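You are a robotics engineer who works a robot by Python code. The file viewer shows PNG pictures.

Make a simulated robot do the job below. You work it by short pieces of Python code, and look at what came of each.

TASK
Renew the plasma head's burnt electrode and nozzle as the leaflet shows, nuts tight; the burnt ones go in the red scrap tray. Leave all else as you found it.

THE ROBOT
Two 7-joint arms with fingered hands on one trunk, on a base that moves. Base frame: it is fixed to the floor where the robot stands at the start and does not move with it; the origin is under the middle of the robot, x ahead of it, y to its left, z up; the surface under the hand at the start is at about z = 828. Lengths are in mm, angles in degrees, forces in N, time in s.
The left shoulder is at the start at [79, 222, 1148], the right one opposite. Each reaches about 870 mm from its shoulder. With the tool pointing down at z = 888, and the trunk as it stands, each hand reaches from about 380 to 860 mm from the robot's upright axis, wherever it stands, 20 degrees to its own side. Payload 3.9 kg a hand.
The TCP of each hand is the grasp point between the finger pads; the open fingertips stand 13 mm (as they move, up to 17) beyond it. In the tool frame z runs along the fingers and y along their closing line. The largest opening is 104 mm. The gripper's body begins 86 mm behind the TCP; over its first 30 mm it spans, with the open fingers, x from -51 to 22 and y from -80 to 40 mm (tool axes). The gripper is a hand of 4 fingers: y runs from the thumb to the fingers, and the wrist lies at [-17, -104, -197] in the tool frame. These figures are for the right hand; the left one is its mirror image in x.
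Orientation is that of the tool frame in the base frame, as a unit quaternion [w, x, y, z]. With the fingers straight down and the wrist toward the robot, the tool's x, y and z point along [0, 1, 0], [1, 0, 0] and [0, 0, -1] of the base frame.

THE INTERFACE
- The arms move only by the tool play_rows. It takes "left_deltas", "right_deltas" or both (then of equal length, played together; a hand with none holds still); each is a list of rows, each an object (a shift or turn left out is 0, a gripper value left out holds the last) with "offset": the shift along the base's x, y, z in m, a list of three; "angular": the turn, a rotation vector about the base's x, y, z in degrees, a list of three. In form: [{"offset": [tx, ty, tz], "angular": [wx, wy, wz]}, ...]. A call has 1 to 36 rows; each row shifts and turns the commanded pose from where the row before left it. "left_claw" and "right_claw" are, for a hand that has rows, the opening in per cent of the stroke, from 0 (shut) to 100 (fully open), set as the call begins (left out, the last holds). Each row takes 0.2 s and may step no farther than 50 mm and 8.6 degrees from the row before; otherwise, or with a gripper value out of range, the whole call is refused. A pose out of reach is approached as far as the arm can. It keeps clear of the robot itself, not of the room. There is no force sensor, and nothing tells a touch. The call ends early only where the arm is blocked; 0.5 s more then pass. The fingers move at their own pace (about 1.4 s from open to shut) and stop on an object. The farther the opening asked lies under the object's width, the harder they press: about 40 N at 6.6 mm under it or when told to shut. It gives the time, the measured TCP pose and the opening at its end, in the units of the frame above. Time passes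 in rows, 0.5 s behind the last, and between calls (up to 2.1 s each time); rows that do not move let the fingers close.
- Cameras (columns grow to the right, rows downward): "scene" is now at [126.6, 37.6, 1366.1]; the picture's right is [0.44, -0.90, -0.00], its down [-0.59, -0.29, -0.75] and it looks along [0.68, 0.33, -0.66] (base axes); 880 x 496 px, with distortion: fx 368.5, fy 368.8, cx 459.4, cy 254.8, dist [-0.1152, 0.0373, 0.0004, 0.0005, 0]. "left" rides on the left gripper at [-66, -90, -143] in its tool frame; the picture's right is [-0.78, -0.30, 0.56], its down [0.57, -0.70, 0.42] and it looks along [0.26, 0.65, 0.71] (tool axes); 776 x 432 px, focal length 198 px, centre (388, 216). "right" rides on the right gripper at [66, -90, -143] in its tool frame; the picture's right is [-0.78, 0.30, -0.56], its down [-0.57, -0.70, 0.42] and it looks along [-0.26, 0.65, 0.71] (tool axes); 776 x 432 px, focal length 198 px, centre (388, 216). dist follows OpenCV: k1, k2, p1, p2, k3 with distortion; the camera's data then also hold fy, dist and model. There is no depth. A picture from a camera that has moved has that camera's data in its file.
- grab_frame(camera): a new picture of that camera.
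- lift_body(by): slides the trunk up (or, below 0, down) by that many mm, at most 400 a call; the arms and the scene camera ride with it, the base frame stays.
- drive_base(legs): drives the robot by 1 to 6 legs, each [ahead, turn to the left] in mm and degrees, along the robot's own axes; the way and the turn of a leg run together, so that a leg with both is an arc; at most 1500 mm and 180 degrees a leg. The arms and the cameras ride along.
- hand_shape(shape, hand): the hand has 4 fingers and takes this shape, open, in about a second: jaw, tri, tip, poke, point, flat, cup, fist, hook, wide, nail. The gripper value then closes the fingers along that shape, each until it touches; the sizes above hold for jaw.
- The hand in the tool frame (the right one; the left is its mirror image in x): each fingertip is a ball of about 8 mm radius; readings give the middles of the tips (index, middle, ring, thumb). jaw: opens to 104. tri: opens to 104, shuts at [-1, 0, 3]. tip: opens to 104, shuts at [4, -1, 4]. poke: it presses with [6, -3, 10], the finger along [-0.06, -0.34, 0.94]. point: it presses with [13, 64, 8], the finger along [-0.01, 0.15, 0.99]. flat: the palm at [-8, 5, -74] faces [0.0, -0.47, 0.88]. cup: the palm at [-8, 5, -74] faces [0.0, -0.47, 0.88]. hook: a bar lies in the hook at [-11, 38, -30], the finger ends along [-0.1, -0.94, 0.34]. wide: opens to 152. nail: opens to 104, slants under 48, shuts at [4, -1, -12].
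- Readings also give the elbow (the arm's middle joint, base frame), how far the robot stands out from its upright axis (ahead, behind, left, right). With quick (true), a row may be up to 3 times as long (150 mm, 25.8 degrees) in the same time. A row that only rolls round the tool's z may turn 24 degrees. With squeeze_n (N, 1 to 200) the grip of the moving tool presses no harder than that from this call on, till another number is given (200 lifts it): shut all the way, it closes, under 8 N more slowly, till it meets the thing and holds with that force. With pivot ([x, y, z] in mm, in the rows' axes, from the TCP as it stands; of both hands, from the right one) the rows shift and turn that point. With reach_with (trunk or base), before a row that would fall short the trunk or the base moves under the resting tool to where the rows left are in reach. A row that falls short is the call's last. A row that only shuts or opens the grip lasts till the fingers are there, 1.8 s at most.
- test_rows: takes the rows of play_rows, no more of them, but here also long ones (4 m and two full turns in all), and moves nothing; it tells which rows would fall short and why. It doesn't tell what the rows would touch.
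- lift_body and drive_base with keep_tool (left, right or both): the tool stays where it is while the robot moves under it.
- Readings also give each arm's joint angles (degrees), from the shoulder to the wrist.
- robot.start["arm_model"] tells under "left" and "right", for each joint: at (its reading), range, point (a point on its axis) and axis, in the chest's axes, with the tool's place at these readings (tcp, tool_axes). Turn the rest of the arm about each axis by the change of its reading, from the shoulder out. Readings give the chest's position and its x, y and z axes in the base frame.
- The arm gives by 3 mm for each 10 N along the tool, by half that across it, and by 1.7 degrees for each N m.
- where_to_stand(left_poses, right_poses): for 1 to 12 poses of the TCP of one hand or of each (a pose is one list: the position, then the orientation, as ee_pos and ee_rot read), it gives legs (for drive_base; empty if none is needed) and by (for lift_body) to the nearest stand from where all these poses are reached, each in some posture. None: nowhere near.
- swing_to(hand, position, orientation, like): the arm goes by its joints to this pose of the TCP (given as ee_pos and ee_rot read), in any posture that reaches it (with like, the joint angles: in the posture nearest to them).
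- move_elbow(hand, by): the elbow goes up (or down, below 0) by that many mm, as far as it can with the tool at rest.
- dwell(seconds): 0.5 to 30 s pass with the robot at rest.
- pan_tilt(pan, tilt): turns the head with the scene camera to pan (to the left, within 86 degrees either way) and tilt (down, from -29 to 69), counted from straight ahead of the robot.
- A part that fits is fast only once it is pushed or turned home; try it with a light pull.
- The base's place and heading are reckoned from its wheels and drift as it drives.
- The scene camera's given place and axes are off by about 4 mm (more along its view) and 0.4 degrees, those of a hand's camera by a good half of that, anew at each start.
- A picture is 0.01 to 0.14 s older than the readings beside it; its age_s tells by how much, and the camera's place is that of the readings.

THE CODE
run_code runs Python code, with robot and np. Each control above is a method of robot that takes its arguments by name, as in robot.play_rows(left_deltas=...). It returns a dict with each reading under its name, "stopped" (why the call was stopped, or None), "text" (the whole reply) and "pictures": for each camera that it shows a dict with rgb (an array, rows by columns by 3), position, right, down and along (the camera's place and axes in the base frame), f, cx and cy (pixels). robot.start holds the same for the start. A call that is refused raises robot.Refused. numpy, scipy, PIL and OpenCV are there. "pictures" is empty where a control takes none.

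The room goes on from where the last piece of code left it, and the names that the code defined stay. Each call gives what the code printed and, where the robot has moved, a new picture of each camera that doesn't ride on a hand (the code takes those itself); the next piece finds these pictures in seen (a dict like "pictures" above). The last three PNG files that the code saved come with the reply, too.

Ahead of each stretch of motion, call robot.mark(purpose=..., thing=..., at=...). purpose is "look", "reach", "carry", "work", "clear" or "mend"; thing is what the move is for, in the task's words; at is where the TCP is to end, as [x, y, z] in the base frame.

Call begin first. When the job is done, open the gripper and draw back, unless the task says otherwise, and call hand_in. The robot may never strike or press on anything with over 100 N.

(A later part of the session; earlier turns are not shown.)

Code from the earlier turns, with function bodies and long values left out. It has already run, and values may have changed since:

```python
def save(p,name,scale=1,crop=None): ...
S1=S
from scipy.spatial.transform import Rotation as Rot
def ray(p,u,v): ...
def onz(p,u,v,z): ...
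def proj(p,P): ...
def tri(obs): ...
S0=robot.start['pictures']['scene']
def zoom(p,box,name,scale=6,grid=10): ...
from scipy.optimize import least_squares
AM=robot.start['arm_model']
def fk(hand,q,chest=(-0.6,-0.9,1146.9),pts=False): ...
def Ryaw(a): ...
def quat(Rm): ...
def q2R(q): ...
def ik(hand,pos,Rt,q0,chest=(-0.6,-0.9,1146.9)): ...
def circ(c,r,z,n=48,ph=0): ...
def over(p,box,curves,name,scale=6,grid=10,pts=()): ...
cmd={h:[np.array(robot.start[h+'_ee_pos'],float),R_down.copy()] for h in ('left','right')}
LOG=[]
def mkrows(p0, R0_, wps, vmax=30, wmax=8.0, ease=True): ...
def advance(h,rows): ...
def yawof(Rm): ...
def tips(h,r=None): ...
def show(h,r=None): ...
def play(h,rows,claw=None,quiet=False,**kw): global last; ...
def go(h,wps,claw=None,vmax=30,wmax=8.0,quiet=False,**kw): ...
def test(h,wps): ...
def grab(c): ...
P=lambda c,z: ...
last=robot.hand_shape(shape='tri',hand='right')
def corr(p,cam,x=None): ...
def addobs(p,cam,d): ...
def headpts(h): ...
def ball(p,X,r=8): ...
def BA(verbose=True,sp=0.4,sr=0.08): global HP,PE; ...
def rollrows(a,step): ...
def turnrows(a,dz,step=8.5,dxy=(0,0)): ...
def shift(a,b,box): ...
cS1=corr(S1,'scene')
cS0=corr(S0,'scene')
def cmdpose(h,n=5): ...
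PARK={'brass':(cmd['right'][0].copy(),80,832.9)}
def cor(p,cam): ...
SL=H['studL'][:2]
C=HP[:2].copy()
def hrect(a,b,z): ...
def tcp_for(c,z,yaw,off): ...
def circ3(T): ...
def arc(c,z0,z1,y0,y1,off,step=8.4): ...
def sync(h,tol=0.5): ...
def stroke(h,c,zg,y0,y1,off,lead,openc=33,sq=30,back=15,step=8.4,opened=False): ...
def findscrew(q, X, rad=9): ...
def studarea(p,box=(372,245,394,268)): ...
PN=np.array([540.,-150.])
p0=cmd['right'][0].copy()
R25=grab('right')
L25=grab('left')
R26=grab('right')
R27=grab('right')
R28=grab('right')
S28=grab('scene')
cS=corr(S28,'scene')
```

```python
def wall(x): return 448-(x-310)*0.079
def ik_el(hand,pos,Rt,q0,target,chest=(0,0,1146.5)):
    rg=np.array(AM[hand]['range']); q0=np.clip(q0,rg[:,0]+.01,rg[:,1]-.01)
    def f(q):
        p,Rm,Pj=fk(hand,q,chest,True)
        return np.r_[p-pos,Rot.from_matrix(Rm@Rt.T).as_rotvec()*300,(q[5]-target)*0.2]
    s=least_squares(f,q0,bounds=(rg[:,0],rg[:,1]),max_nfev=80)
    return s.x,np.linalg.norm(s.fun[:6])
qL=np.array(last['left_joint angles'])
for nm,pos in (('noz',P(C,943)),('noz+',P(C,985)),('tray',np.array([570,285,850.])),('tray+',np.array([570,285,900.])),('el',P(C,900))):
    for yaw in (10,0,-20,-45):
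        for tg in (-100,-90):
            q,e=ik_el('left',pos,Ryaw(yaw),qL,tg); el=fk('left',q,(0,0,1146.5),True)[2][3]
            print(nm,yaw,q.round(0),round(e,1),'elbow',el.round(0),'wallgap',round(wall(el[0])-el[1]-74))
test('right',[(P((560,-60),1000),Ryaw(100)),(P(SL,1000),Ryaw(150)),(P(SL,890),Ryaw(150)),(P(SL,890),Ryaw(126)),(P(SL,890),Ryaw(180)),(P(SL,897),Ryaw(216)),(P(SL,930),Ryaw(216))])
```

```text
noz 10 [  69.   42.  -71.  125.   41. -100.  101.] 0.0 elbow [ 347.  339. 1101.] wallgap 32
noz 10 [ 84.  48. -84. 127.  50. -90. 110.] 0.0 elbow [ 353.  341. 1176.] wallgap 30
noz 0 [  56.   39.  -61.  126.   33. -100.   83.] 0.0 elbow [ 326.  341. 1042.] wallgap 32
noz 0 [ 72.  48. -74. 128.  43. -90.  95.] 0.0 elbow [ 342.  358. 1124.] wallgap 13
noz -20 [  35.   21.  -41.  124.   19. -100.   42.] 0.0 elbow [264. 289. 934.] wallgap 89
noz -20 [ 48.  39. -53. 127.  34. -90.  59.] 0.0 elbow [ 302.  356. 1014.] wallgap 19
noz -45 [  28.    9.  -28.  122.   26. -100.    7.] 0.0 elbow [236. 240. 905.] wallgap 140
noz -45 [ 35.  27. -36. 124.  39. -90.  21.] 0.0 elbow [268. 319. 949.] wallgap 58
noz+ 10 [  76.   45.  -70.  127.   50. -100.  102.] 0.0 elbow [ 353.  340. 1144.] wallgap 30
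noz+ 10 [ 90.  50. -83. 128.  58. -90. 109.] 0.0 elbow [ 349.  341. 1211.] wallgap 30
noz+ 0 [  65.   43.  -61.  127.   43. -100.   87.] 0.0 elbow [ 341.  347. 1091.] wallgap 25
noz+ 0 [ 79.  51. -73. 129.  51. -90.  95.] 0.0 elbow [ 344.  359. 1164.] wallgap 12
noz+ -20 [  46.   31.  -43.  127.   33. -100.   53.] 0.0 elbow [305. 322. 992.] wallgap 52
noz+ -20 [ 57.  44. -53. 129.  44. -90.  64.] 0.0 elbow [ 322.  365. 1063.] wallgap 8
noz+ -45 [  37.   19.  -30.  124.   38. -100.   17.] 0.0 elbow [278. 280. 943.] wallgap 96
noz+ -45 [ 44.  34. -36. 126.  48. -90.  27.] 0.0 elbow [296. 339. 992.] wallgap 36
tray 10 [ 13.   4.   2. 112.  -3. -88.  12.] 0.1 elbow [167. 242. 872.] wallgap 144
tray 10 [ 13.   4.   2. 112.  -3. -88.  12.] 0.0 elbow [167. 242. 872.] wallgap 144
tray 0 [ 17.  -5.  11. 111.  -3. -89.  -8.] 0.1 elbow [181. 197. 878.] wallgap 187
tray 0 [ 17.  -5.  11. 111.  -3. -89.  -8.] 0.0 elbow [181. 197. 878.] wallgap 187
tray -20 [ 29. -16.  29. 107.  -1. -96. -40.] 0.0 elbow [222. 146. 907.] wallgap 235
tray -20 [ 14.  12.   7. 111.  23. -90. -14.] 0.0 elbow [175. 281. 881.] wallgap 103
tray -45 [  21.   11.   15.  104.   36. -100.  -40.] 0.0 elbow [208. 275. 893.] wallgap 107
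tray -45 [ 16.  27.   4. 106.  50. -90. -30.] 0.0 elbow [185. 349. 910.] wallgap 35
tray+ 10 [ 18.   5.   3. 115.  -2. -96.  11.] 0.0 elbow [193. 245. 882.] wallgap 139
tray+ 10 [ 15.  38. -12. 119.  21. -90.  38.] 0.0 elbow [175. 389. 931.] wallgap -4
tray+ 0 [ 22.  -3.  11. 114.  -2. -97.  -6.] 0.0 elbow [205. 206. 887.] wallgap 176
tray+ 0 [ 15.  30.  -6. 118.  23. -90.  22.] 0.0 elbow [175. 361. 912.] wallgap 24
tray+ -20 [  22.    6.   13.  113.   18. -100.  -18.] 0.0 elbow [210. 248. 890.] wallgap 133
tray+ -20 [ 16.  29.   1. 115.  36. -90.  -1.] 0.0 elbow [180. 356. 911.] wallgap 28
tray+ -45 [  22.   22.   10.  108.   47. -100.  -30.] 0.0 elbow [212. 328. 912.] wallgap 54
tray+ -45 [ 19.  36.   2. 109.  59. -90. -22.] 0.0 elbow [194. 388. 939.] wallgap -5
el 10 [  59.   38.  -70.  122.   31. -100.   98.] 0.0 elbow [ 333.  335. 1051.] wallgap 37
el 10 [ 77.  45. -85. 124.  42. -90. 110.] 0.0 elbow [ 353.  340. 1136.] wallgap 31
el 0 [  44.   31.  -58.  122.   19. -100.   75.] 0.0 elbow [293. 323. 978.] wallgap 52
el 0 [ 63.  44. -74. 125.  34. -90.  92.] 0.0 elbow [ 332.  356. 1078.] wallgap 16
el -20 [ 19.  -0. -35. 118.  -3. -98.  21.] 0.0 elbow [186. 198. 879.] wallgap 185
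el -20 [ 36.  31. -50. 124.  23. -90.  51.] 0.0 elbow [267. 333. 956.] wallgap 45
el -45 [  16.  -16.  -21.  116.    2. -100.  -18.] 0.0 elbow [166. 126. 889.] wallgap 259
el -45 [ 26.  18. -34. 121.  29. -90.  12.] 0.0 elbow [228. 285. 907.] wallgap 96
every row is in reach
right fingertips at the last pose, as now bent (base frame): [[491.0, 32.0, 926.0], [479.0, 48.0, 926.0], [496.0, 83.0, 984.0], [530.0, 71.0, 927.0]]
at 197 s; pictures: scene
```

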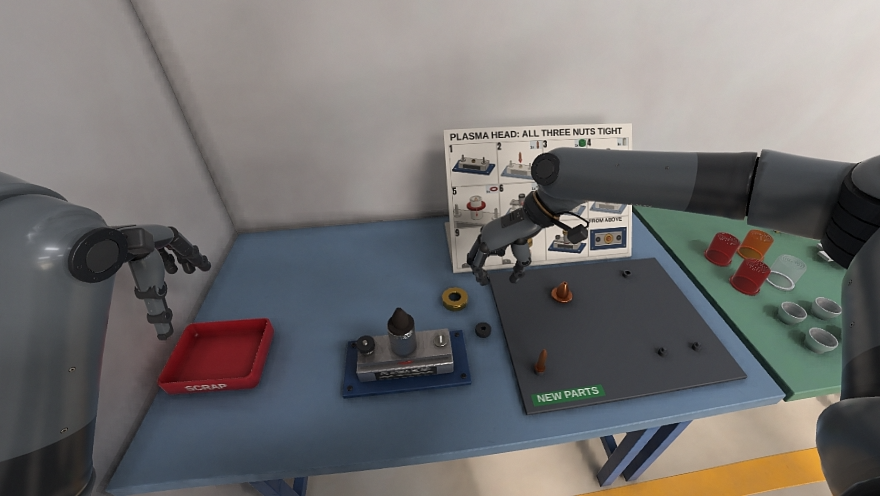

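```python
def jpath(hand,q0,q1,n=8):
    for s in np.linspace(0,1,n):
        q=np.array(q0)*(1-s)+np.array(q1)*s; p,Rm,Pj=fk(hand,q,(0,0,1146.5),True)
        print('  tcp',p.round(0),'tilt %.0f'%np.degrees(np.arccos(-Rm[2,2])),'elbow',Pj[3].round(0),'gap',round(wall(Pj[3][0])-Pj[3][1]-74),'wristgap',round(wall(Pj[5][0])-Pj[5][1]-60))
qa,e=ik_el('left',P(C,990),Ryaw(-45),qL,-99); print(qa,e); jpath('left',qL,qa)
qb,e=ik_el('left',np.array([570,290,885.]),Ryaw(-15),qL,-94); print(qb,e); jpath('left',qa,qb)
qc,e=ik_el('left',np.array([560,250,950.]),Ryaw(-42),qL,-103); print(qc,e); jpath('left',qb,qc,4)
zoom(R28,(290,30,400,140),'a.png',9)
```

```text
[ 38.75  21.53 -30.25 124.12  40.18 -99.    19.42] 1.366613084707422e-12
  tcp [ 517.  275. 1036.] tilt 0 elbow [228. 364. 943.] gap 16 wristgap 88
  tcp [ 526.  236. 1029.] tilt 0 elbow [237. 354. 943.] gap 25 wristgap 114
  tcp [ 532.  195. 1023.] tilt 0 elbow [246. 344. 944.] gap 35 wristgap 142
  tcp [ 534.  154. 1017.] tilt 0 elbow [254. 333. 945.] gap 45 wristgap 171
  tcp [ 532.  113. 1011.] tilt 0 elbow [263. 323. 946.] gap 55 wristgap 202
  tcp [ 526.   73. 1004.] tilt 0 elbow [270. 312. 948.] gap 65 wristgap 233
  tcp [516.  33. 997.] tilt 0 elbow [277. 301. 950.] gap 75 wristgap 265
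code44:5: RuntimeWarning: invalid value encountered in arccos
  print('  tcp',p.round(0),'tilt %.0f'%np.degrees(np.arccos(-Rm[2,2])),'elbow',Pj[3].round(0),'gap',round(wall(Pj[3][0])-Pj[3][1]-74),'wristgap',round(wall(Pj[5][0])-Pj[5][1]-60))
  tcp [503.  -5. 990.] tilt nan elbow [284. 290. 953.] gap 86 wristgap 297
[ 16.66  13.48   6.69 113.8   21.63 -94.    -7.82] 1.506596888511233e-12
  tcp [503.  -5. 990.] tilt nan elbow [284. 290. 953.] gap 86 wristgap 297
  tcp [527.  25. 989.] tilt 2 elbow [272. 290. 941.] gap 87 wristgap 264
  tcp [548.  60. 982.] tilt 3 elbow [260. 290. 931.] gap 88 wristgap 230
  tcp [565. 100. 972.] tilt 4 elbow [247. 290. 921.] gap 89 wristgap 193
  tcp [577. 144. 956.] tilt 4 elbow [233. 290. 911.] gap 91 wristgap 156
  tcp [582. 191. 936.] tilt 3 elbow [218. 289. 902.] gap 92 wristgap 118
  tcp [580. 240. 912.] tilt 2 elbow [203. 288. 894.] gap 94 wristgap 79
  tcp [570. 290. 885.] tilt nan elbow [187. 288. 887.] gap 96 wristgap 42
[  24.25   24.54    5.69  115.03   48.08 -103.    -17.24] 6.014099686608561e-14
  tcp [570. 290. 885.] tilt nan elbow [187. 288. 887.] gap 96 wristgap 42
  tcp [570. 275. 906.] tilt 0 elbow [200. 304. 897.] gap 79 wristgap 40
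  tcp [567. 262. 928.] tilt 0 elbow [212. 319. 909.] gap 63 wristgap 40
  tcp [560. 250. 950.] tilt nan elbow [223. 334. 922.] gap 47 wristgap 41
at 197 s; pictures: a.png
```

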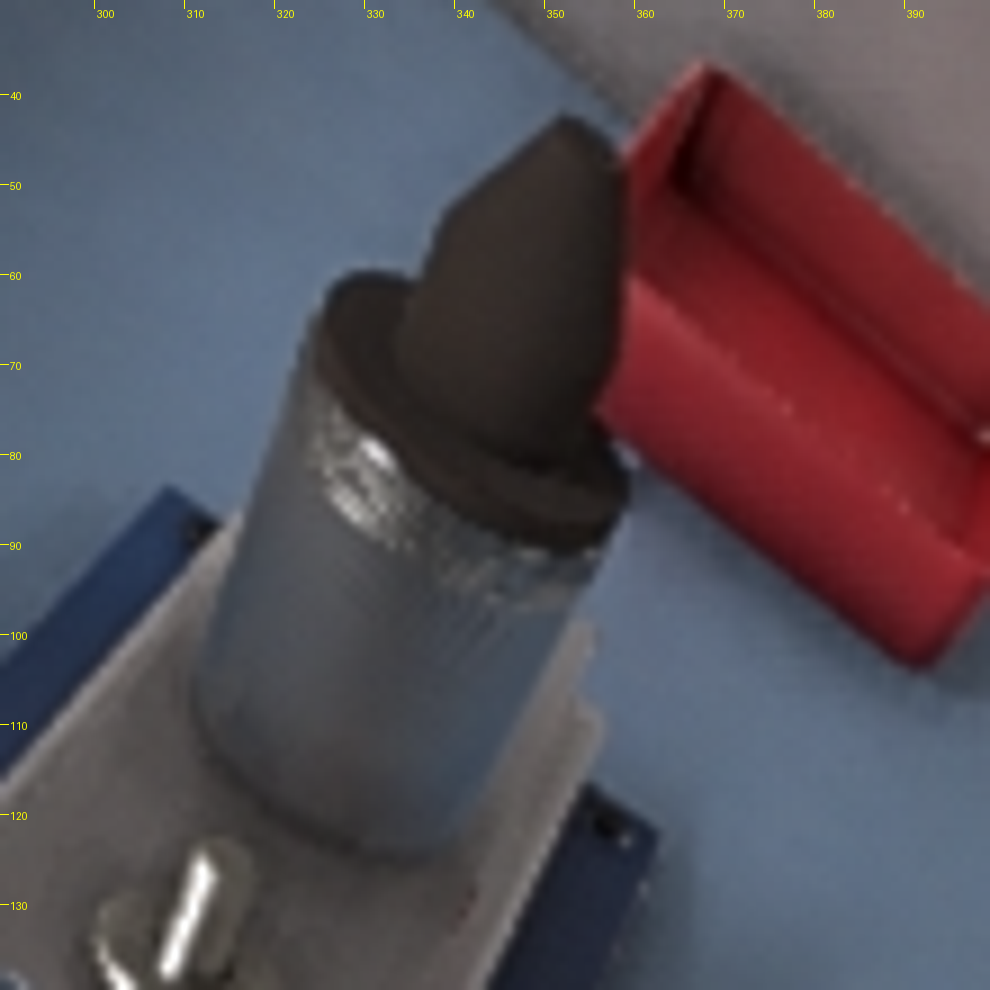

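```python
def swing(h,pos,Rm,like):
    global last
    last=robot.swing_to(hand=h,position=[float(x) for x in pos],orientation=quat(Rm),like=[float(x) for x in like])
    cmd[h]=[np.array(pos,float),Rm.copy()]; LOG.append({k:v for k,v in last.items() if k!='pictures'}); show(h); print('   elbow',last[h+'_elbow'],last['stands out'])
robot.mark(purpose="reach",thing="burnt nozzle",at=[503,-5,942])
last=robot.hand_shape(shape='tri',hand='left')
swing('left',P(C,990),Ryaw(-45),qa)
L29=grab('left'); R29=grab('right')
zoom(L29,(300,170,520,390),'a.png',5); zoom(R29,(230,0,450,220),'b.png',5)
print(cmdpose('left'))
```

```text
left t 199.3 pos [503.0, -4.4, 990.3] err [-0.02  0.36  0.3 ] yaw -45.2 rerr [ 0.32  0.13 -0.23] w 103.5 stop None
   tips [[-12.0, 58.5, 3.1], [10.7, 60.3, 4.1], [30.0, -7.4, -54.1], [0.3, -60.2, 1.1]] q [40.2, 24.5, -31.7, 124.3, 42.6, -97.2, 21.4] chestz 1145.2
   elbow [287.8, 302.3, 962.6] [650.0, 235.0, 375.0, 509.0]
[503.12  -4.93 990.05]
at 199 s; pictures: scene, a.png, b.png
```

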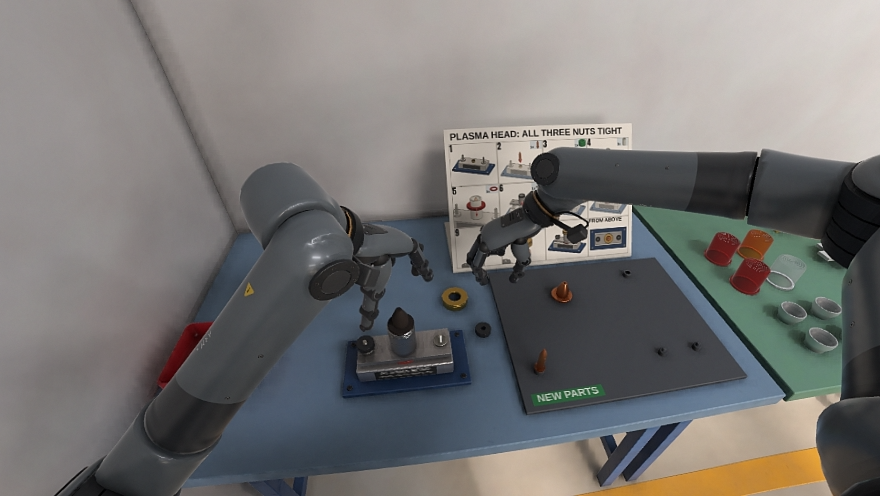

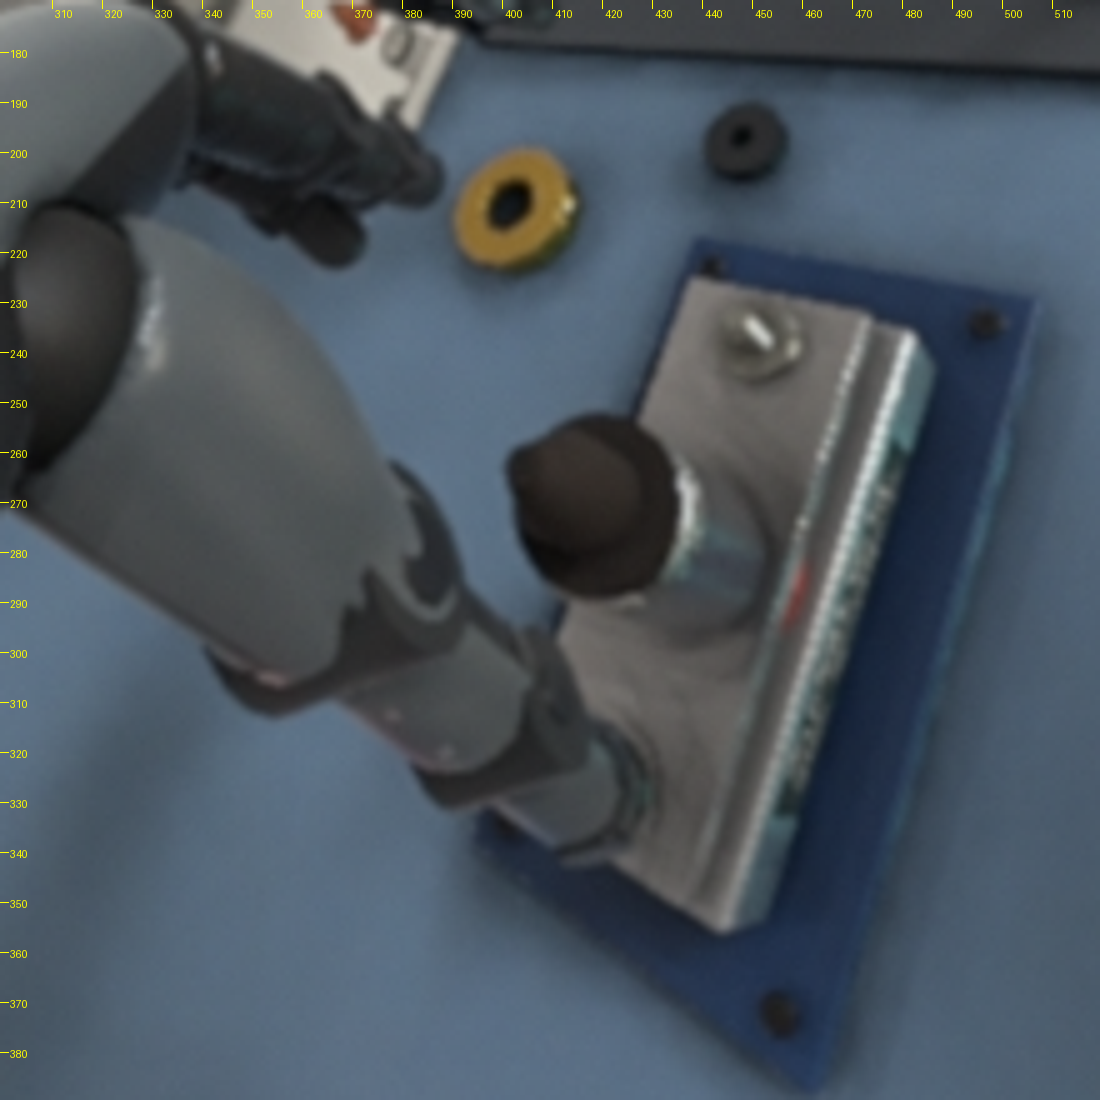

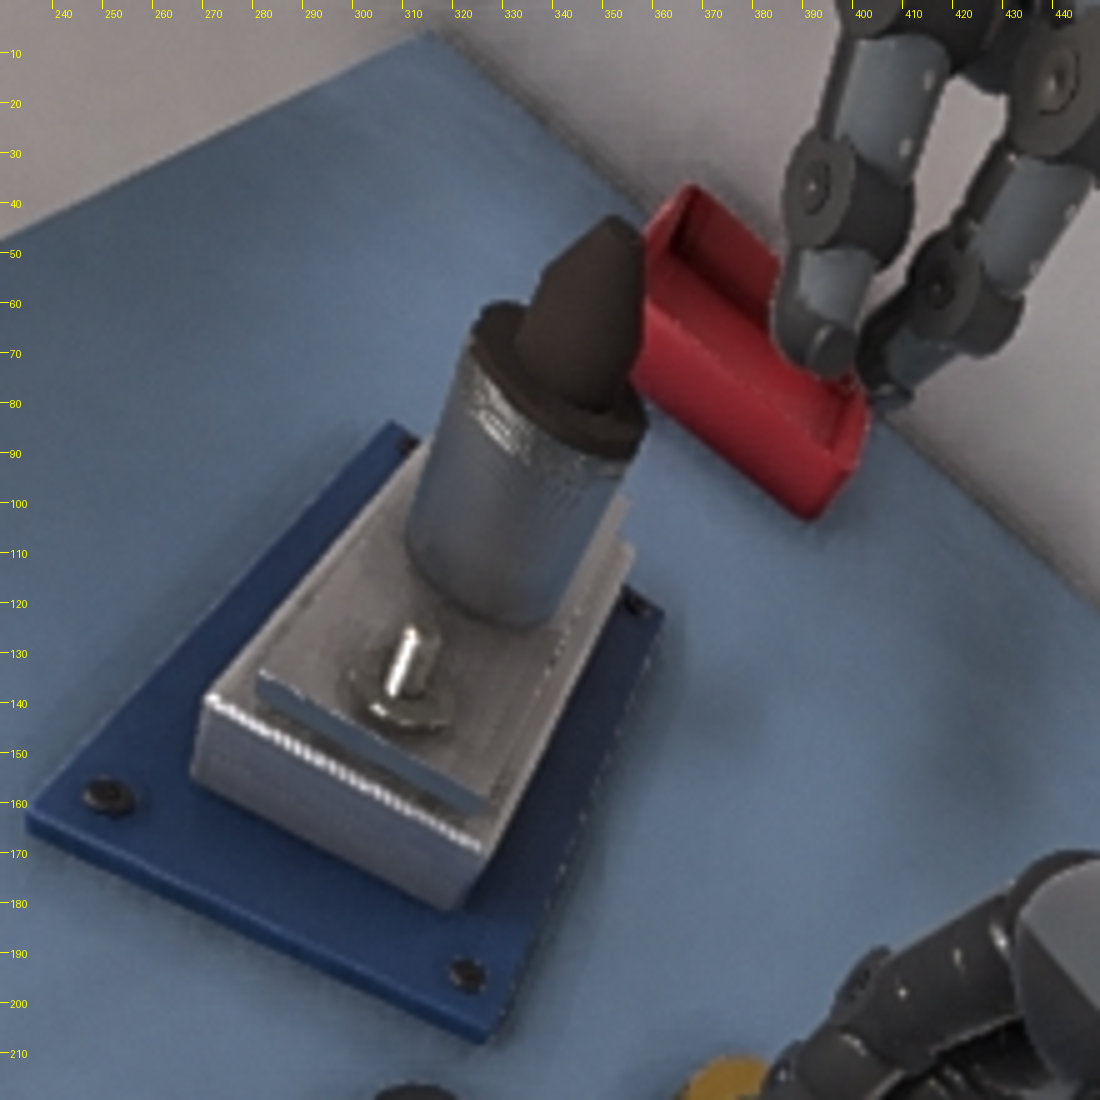

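```python
addobs(L29,'left',dict(scrFR=(496.6,234.2),scrFL=(455.5,372.3)))
addobs(R29,'right',dict(scrFR=(251.3,158.5),scrBR=(323,194.2),scrBL=(356.6,120.2)))
go('left',[(tcp_for(C,955,-45,(0.3,1.5)),Ryaw(-45),12),(tcp_for(C,942.3,-45,(0.3,1.5)),Ryaw(-45),6)],claw=36)
play('left',[{},{},{}],claw=0,squeeze_n=20)
print(circ3(tips('left')),circ3(np.array(last['left_fingertips'])),last['left_elbow'])
L30=grab('left'); R30=grab('right')
zoom(L30,(330,190,470,330),'a.png',7); zoom(R30,(280,0,420,140),'b.png',7)
```

```text
left t 200.9 pos [501.4, -4.3, 941.7] err [-0.35 -0.39 -0.6 ] yaw -45.1 rerr [ 0.    0.   -0.08] w 31.9 stop None
   tips [[-8.8, 20.4, 2.8], [10.2, 20.9, 2.6], [30.1, -6.7, -55.3], [-0.8, -17.8, 0.8]] q [34.3, 25.9, -35.2, 124.3, 38.3, -91.2, 19.7] chestz 1145.2
left t 202.7 pos [501.5, -4.4, 942.0] err [-0.25 -0.49 -0.3 ] yaw -45.1 rerr [ 0.    0.   -0.08] w 18.9 stop None
   tips [[-9.0, 15.7, 3.3], [10.7, 16.2, 3.1], [29.7, -6.5, -61.9], [0.6, -15.6, 1.9]] q [34.3, 25.9, -35.1, 124.3, 38.3, -91.2, 19.7] chestz 1145.2
[504.13  -5.36  11.15] [ 1.19  2.54 11.15] [262.7, 312.8, 942.9]
at 203 s; pictures: scene, a.png, b.png
```

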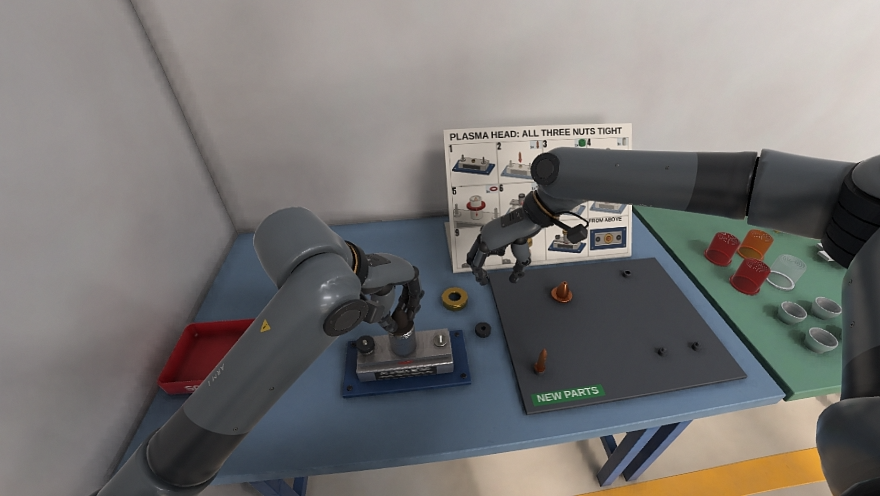

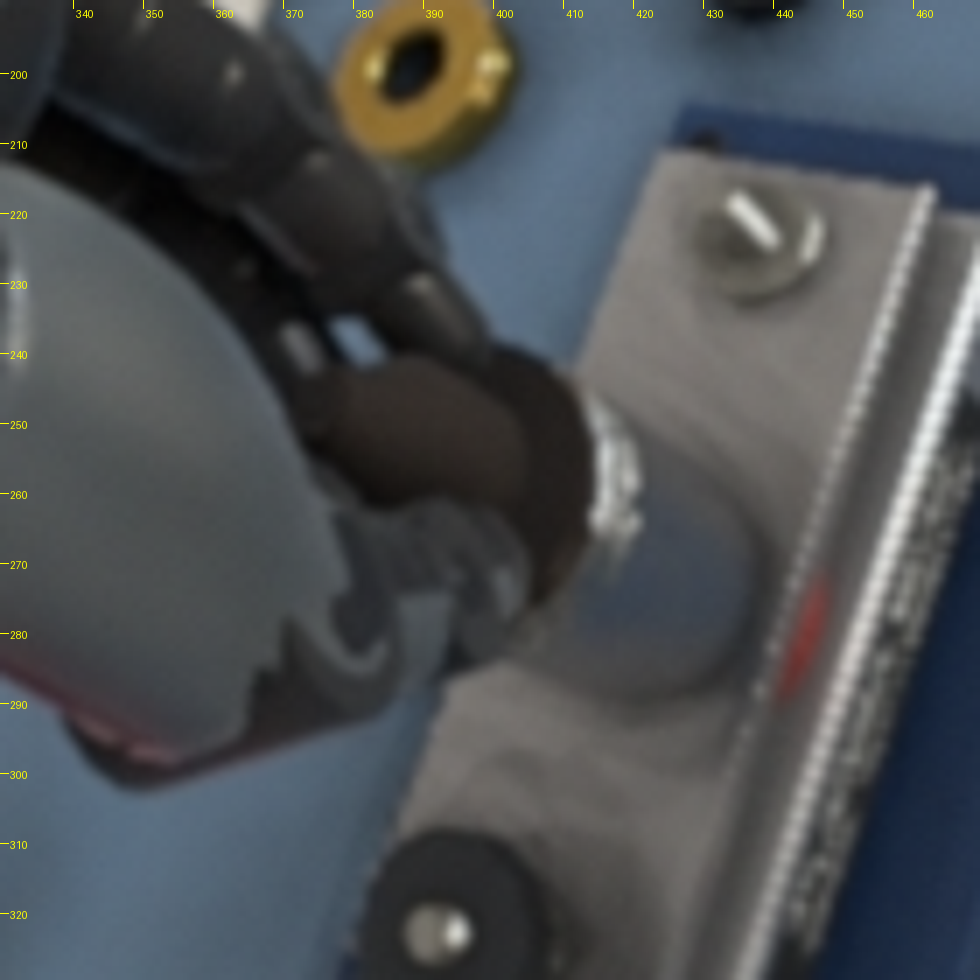

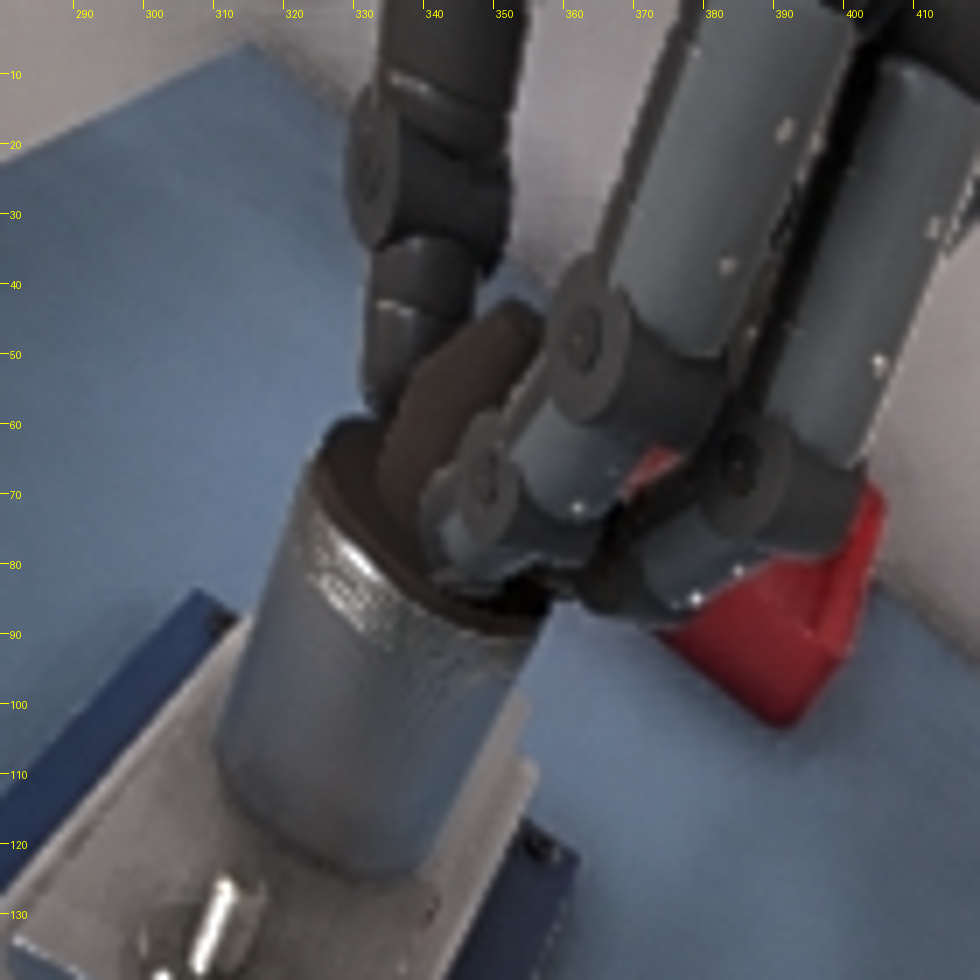

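```python
robot.mark(purpose="carry",thing="burnt nozzle",at=[570,295,848])
p0=cmd['left'][0].copy()
go('left',[(P(p0,950),Ryaw(-45),4),(P(p0,978),Ryaw(-45),10)])
print(last['left_elbow'])
L31=grab('left'); R31=grab('right')
zoom(L31,(330,190,470,330),'a.png',7); zoom(R31,(280,0,420,140),'b.png',7)
```

```text
left t 204.2 pos [502.0, -4.6, 977.8] err [ 0.25 -0.69 -0.2 ] yaw -45.1 rerr [ 0.    0.   -0.08] w 17.1 stop None
   tips [[-9.0, 15.7, 3.3], [10.7, 16.2, 3.1], [29.9, -3.9, -63.9], [0.3, -14.9, 2.4]] q [38.2, 25.2, -32.4, 125.1, 41.5, -95.8, 21.1] chestz 1145.2
[279.7, 305.0, 955.7]
at 204 s; pictures: scene, a.png, b.png
```

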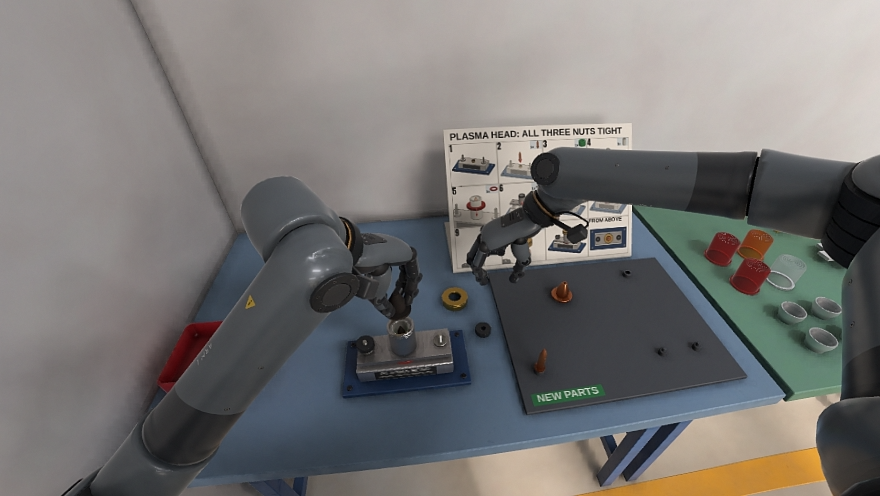

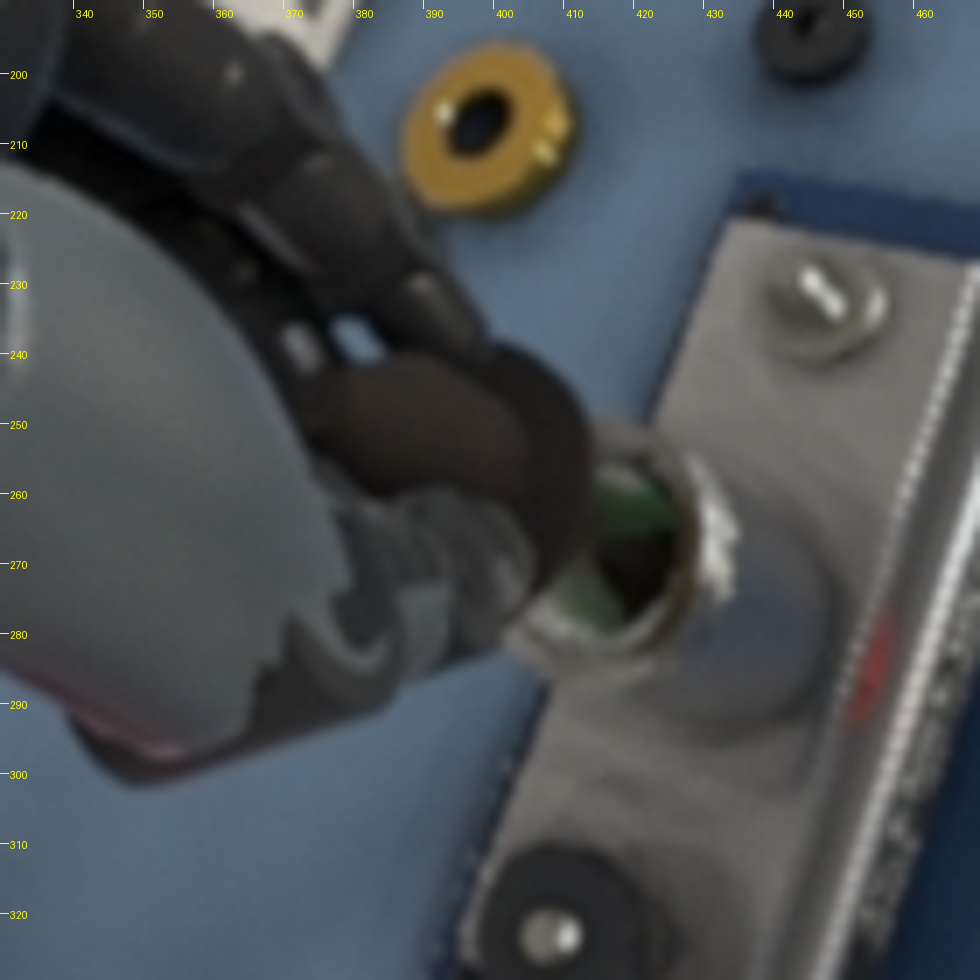

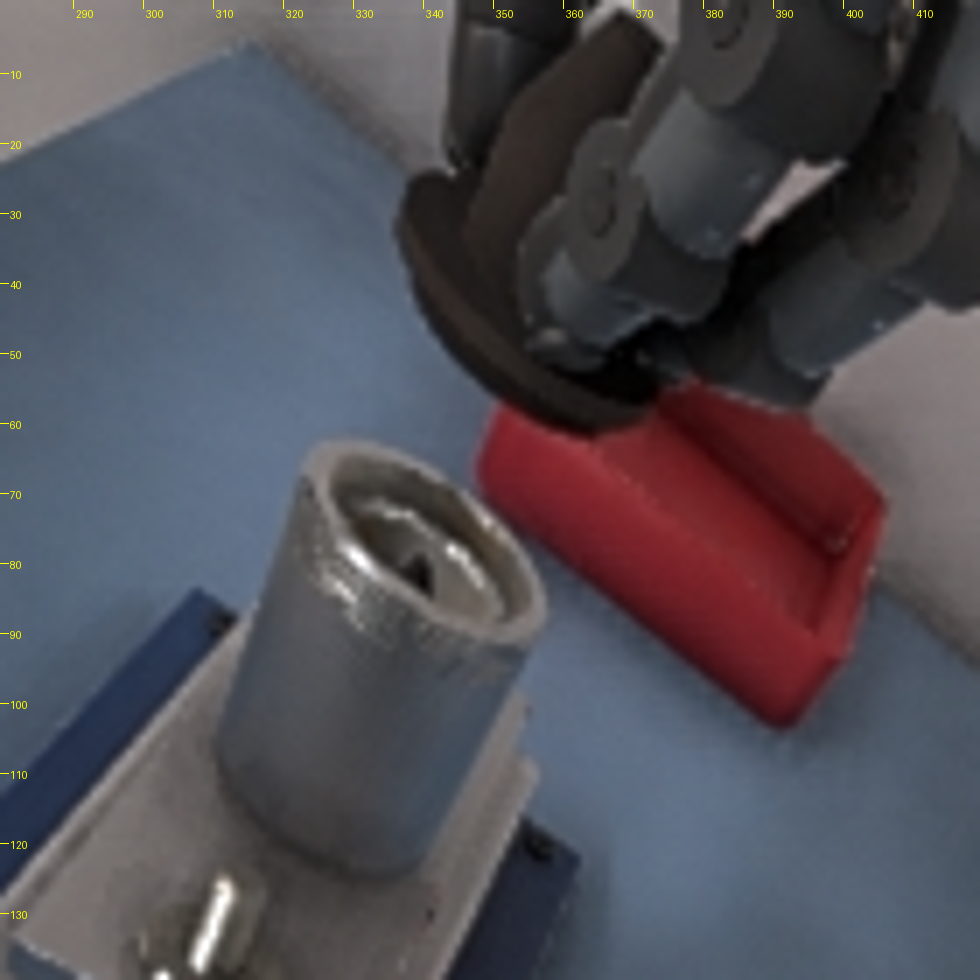

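```python
qL=np.array(last['left_joint angles'])
qb,e=ik_el('left',np.array([574,298,900.]),Ryaw(-12),qL,-97); print(qb,e); jpath('left',qL,qb,5)
swing('left',[574,298,900],Ryaw(-12),qb)
L32=grab('left'); S32=grab('scene'); R32=grab('right')
save(L32,'a.png',2); zoom(R32,(300,0,440,140),'b.png',7)
```

```text
[ 19.96   9.63   9.93 113.04  16.72 -97.    -9.1 ] 1.7528773421911117e-13
  tcp [501.  -3. 978.] tilt 0 elbow [281. 308. 956.] gap 69 wristgap 295
  tcp [548.  52. 989.] tilt 4 elbow [264. 298. 937.] gap 80 wristgap 238
  tcp [580. 126. 980.] tilt 6 elbow [246. 288. 920.] gap 91 wristgap 174
  tcp [591. 211. 949.] tilt 4 elbow [225. 278. 904.] gap 102 wristgap 106
  tcp [574. 298. 900.] tilt nan elbow [202. 268. 890.] gap 114 wristgap 39
left t 205.9 pos [574.7, 297.4, 898.6] err [ 0.7 -0.6 -1.4] yaw -12.2 rerr [-0.32  0.03 -0.18] w 17.1 stop None
   tips [[-9.0, 15.7, 3.3], [10.7, 16.2, 3.1], [29.9, -3.9, -63.9], [0.3, -14.9, 2.4]] q [19.8, 10.2, 9.7, 113.1, 17.5, -96.8, -8.8] chestz 1146.5
   elbow [204.1, 271.5, 888.9] [650.0, 235.0, 375.0, 509.0]
at 206 s; pictures: scene, a.png, b.png
```

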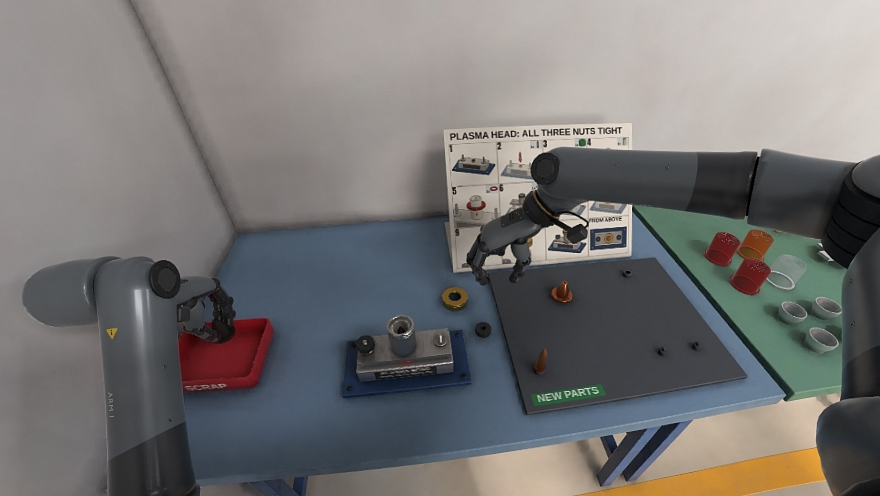

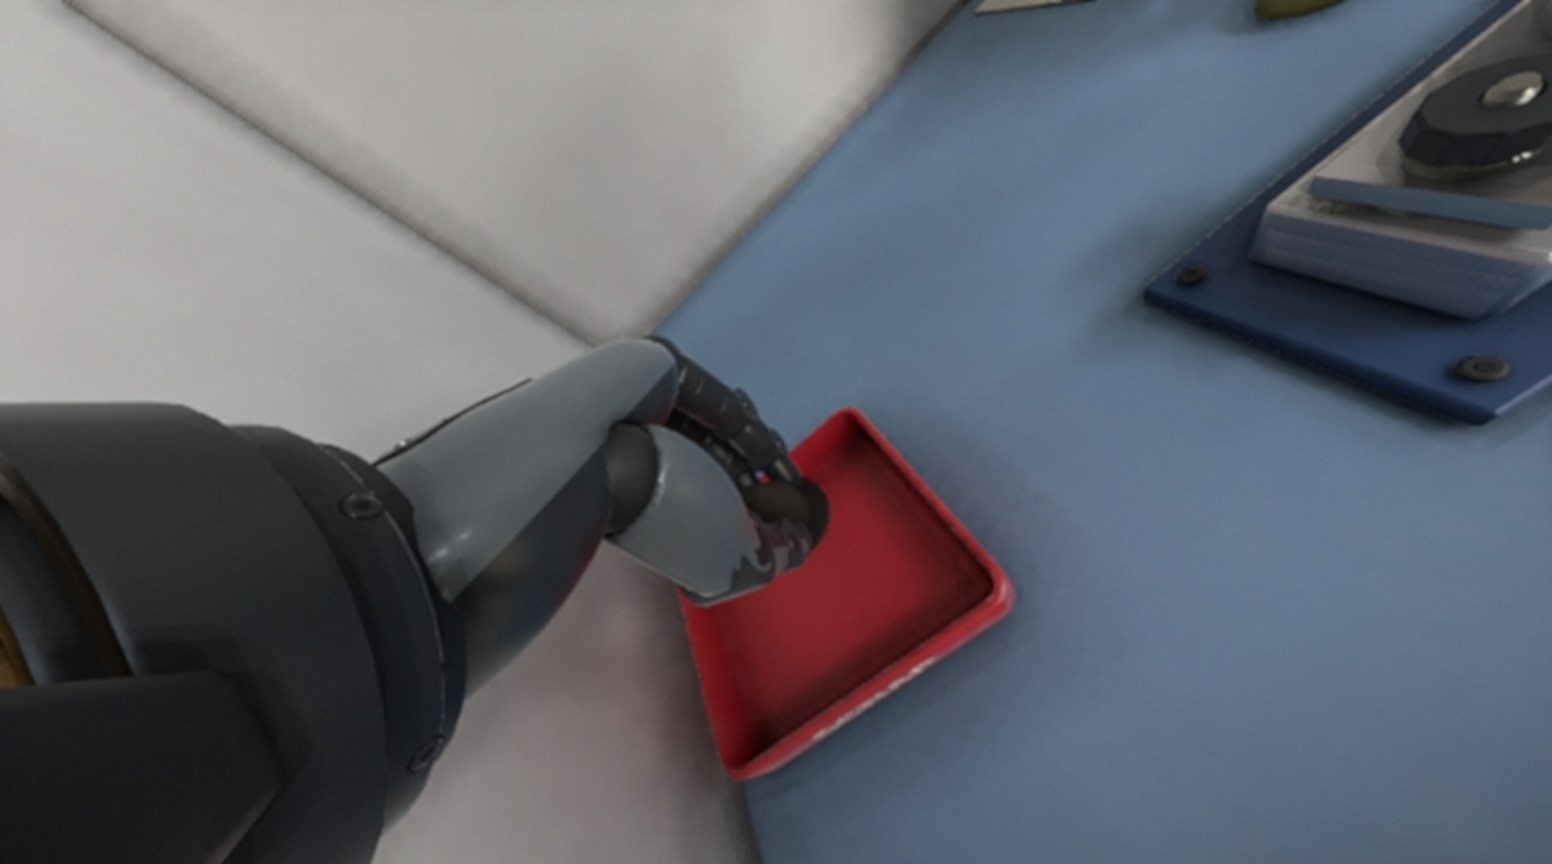

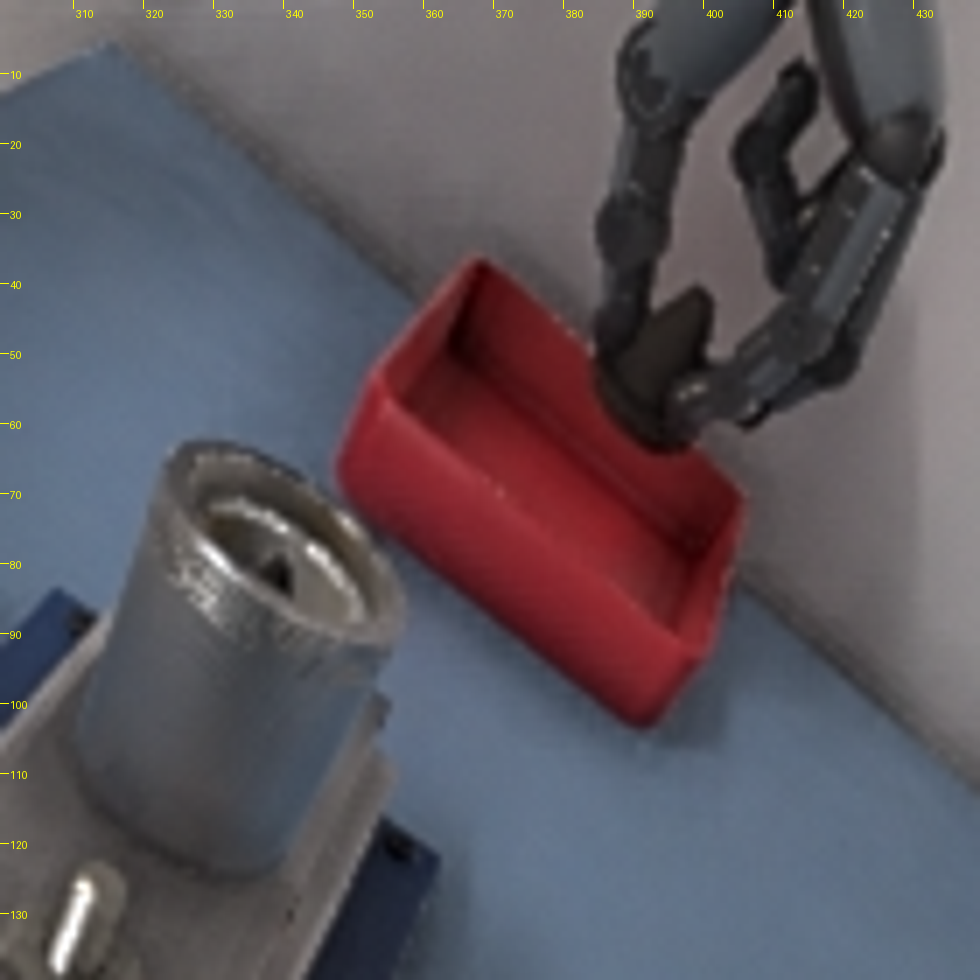

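```python
cL=corr(L32,'left'); cS=corr(S28,'scene'); cR=corr(R32,'right')
print('FR',tri([(cL,505,292),(cS,250,376),(cR,353.5,53.5)]),'BR',tri([(cL,424,204),(cS,267,318),(cR,399.5,93)]),'FL',tri([(cL,367,388),(cS,157.5,382),(cR,368,36.5)]))
go('left',[(np.array([577,310,862.]),Ryaw(-8),15),(np.array([577,310,847.]),Ryaw(-8),5)])
print(last['left_elbow'],last['stands out'])
L33=grab('left'); R33=grab('right')
zoom(L33,(330,190,470,330),'a.png',7); zoom(R33,(300,0,440,140),'b.png',7)
```

```text
FR (array([502.8 , 247.83, 856.32]), [0.8, 1.6, 1.0]) BR (array([625.18, 240.06, 854.51]), [1.4, 0.5, 0.9]) FL (array([516.87, 399.5 , 854.66]), [0.4, 0.8, 0.6])
left t 207.5 pos [577.0, 311.0, 845.7] err [ 0.   1.  -1.3] yaw -7.9 rerr [-0.15  0.17  0.13] w 17.3 stop None
   tips [[-9.0, 15.7, 3.3], [10.7, 16.2, 3.1], [29.9, -3.9, -63.9], [0.3, -14.9, 2.4]] q [14.0, 12.2, 6.8, 109.5, 16.6, -87.2, -5.2] chestz 1146.9
[172.9, 283.4, 882.2] [650.0, 235.0, 379.0, 509.0]
at 207 s; pictures: scene, a.png, b.png
```

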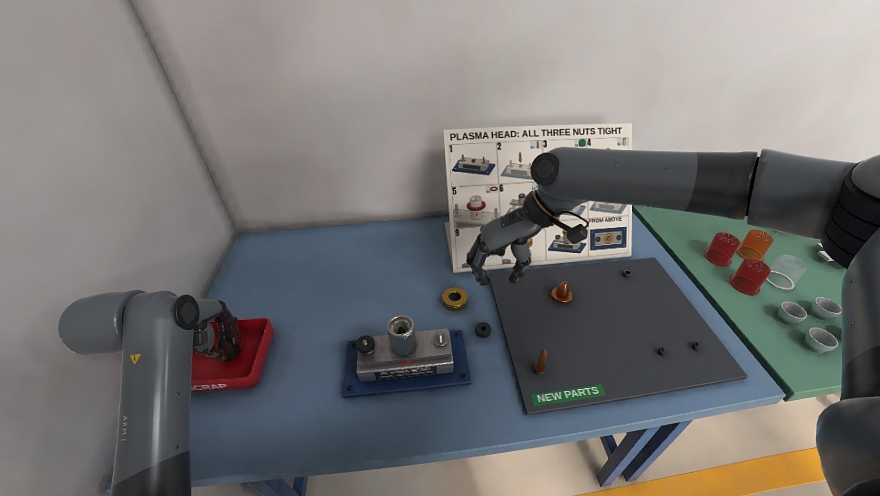

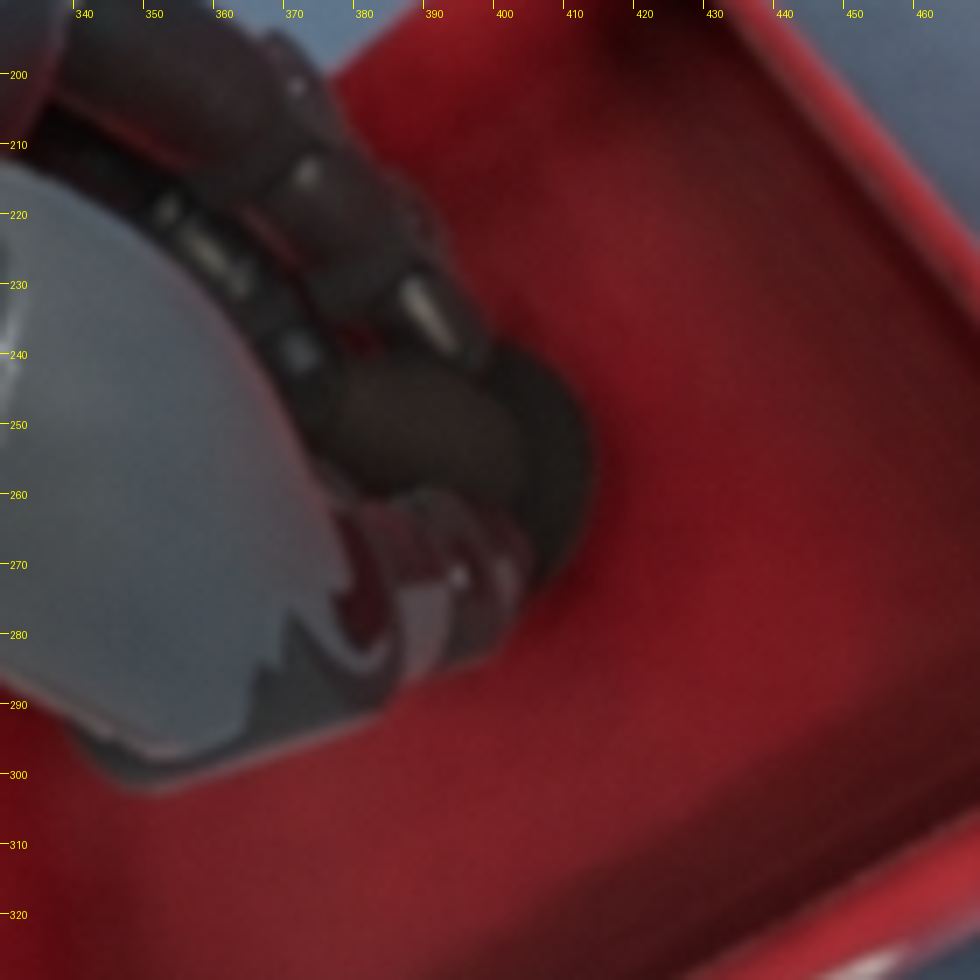

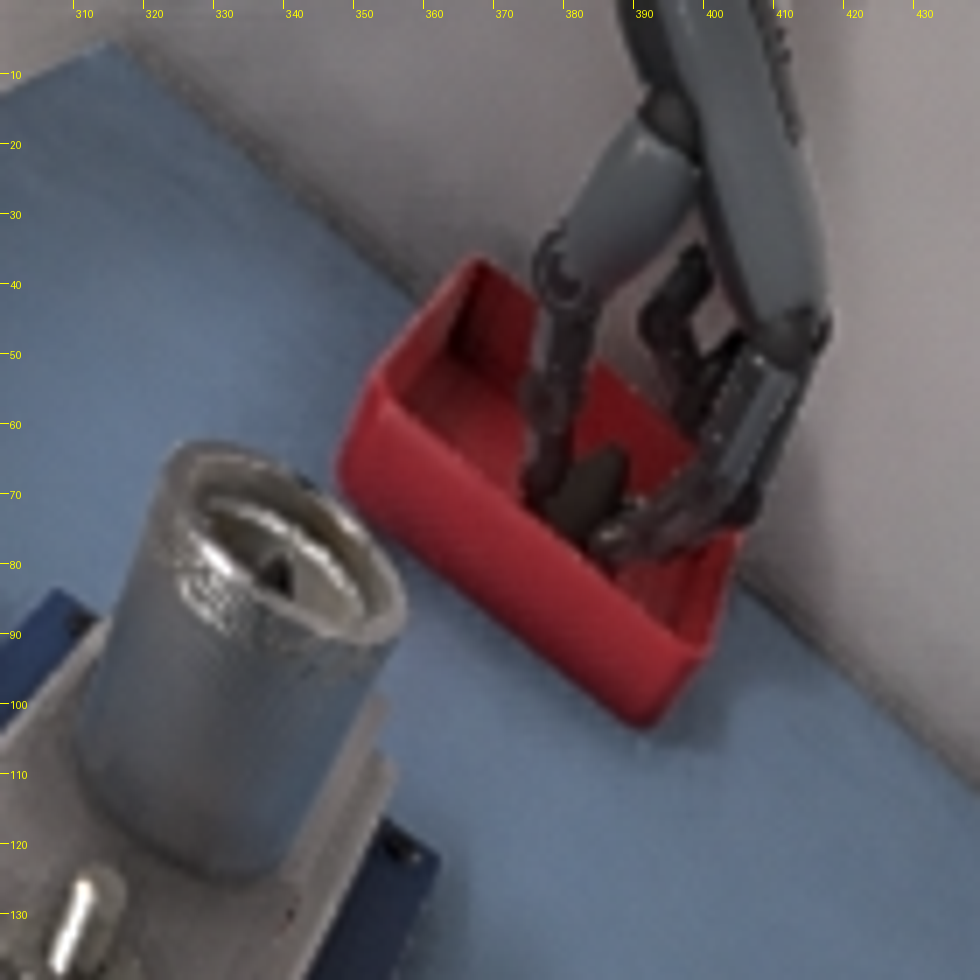

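```python
play('left',[{'offset':[0,0,-0.002]}])
robot.mark(purpose="clear",thing="burnt nozzle",at=[560,255,950])
play('left',[{},{},{'offset':[0,0,0.012]},{'offset':[0,-0.003,0.02]},{'offset':[0,-0.006,0.02]}],claw=32)
qL=np.array(last['left_joint angles']); print(last['left_elbow'])
WL=np.array([560,255,950.])
qc,e=ik_el('left',WL,Ryaw(-42),qL,-104); print(qc,e); jpath('left',qL,qc,4)
swing('left',WL,Ryaw(-42),qc)
L34=grab('left'); R34=grab('right'); save(L34,'a.png',2)
```

```text
left t 208.0 pos [576.5, 310.9, 845.4] err [-0.5  0.9  0.4] yaw -7.9 rerr [-0.08  0.09  0.13] w 17.5 stop None
   tips [[-9.0, 15.7, 3.3], [10.4, 15.7, 2.1], [29.9, -3.9, -63.9], [0.3, -14.9, 2.4]] q [13.8, 12.1, 6.9, 109.6, 16.6, -87.0, -5.2] chestz 1146.9
left t 210.3 pos [577.7, 301.4, 896.3] err [ 0.7  0.4 -0.7] yaw -8.0 rerr [ 0.01  0.16 -0.03] w 35.6 stop None
   tips [[-8.9, 25.1, 4.1], [10.4, 24.0, 3.1], [29.6, -6.6, -54.0], [0.9, -25.8, 2.8]] q [18.5, 13.3, 7.0, 113.0, 17.1, -94.7, -2.5] chestz 1146.8
[195.6, 285.3, 887.4]
[  24.49   23.46    6.92  114.63   47.3  -104.    -18.57] 4.726790461802598e-13
  tcp [577. 301. 897.] tilt 0 elbow [196. 286. 890.] gap 97 wristgap 42
  tcp [575. 285. 914.] tilt 1 elbow [206. 301. 899.] gap 81 wristgap 39
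  tcp [569. 269. 931.] tilt 1 elbow [215. 315. 909.] gap 66 wristgap 37
  tcp [560. 255. 950.] tilt nan elbow [224. 330. 921.] gap 51 wristgap 36
left t 211.9 pos [576.3, 263.6, 944.6] err [16.3  8.6 -5.4] yaw -35.1 rerr [ 0.72 -2.19  6.92] w 35.6 stop stopped (left hand): the arm was blocked; the commanded pose is now the measured one
   tips [[-8.9, 25.1, 4.1], [10.4, 24.0, 3.1], [29.6, -6.6, -54.0], [0.9, -25.8, 2.8]] q [21.0, 39.4, -1.6, 115.6, 53.5, -88.7, -6.2] chestz 1147.1
   elbow [198.7, 396.3, 952.0] [650.0, 235.0, 473.0, 510.0]
at 212 s; pictures: scene, a.png
```

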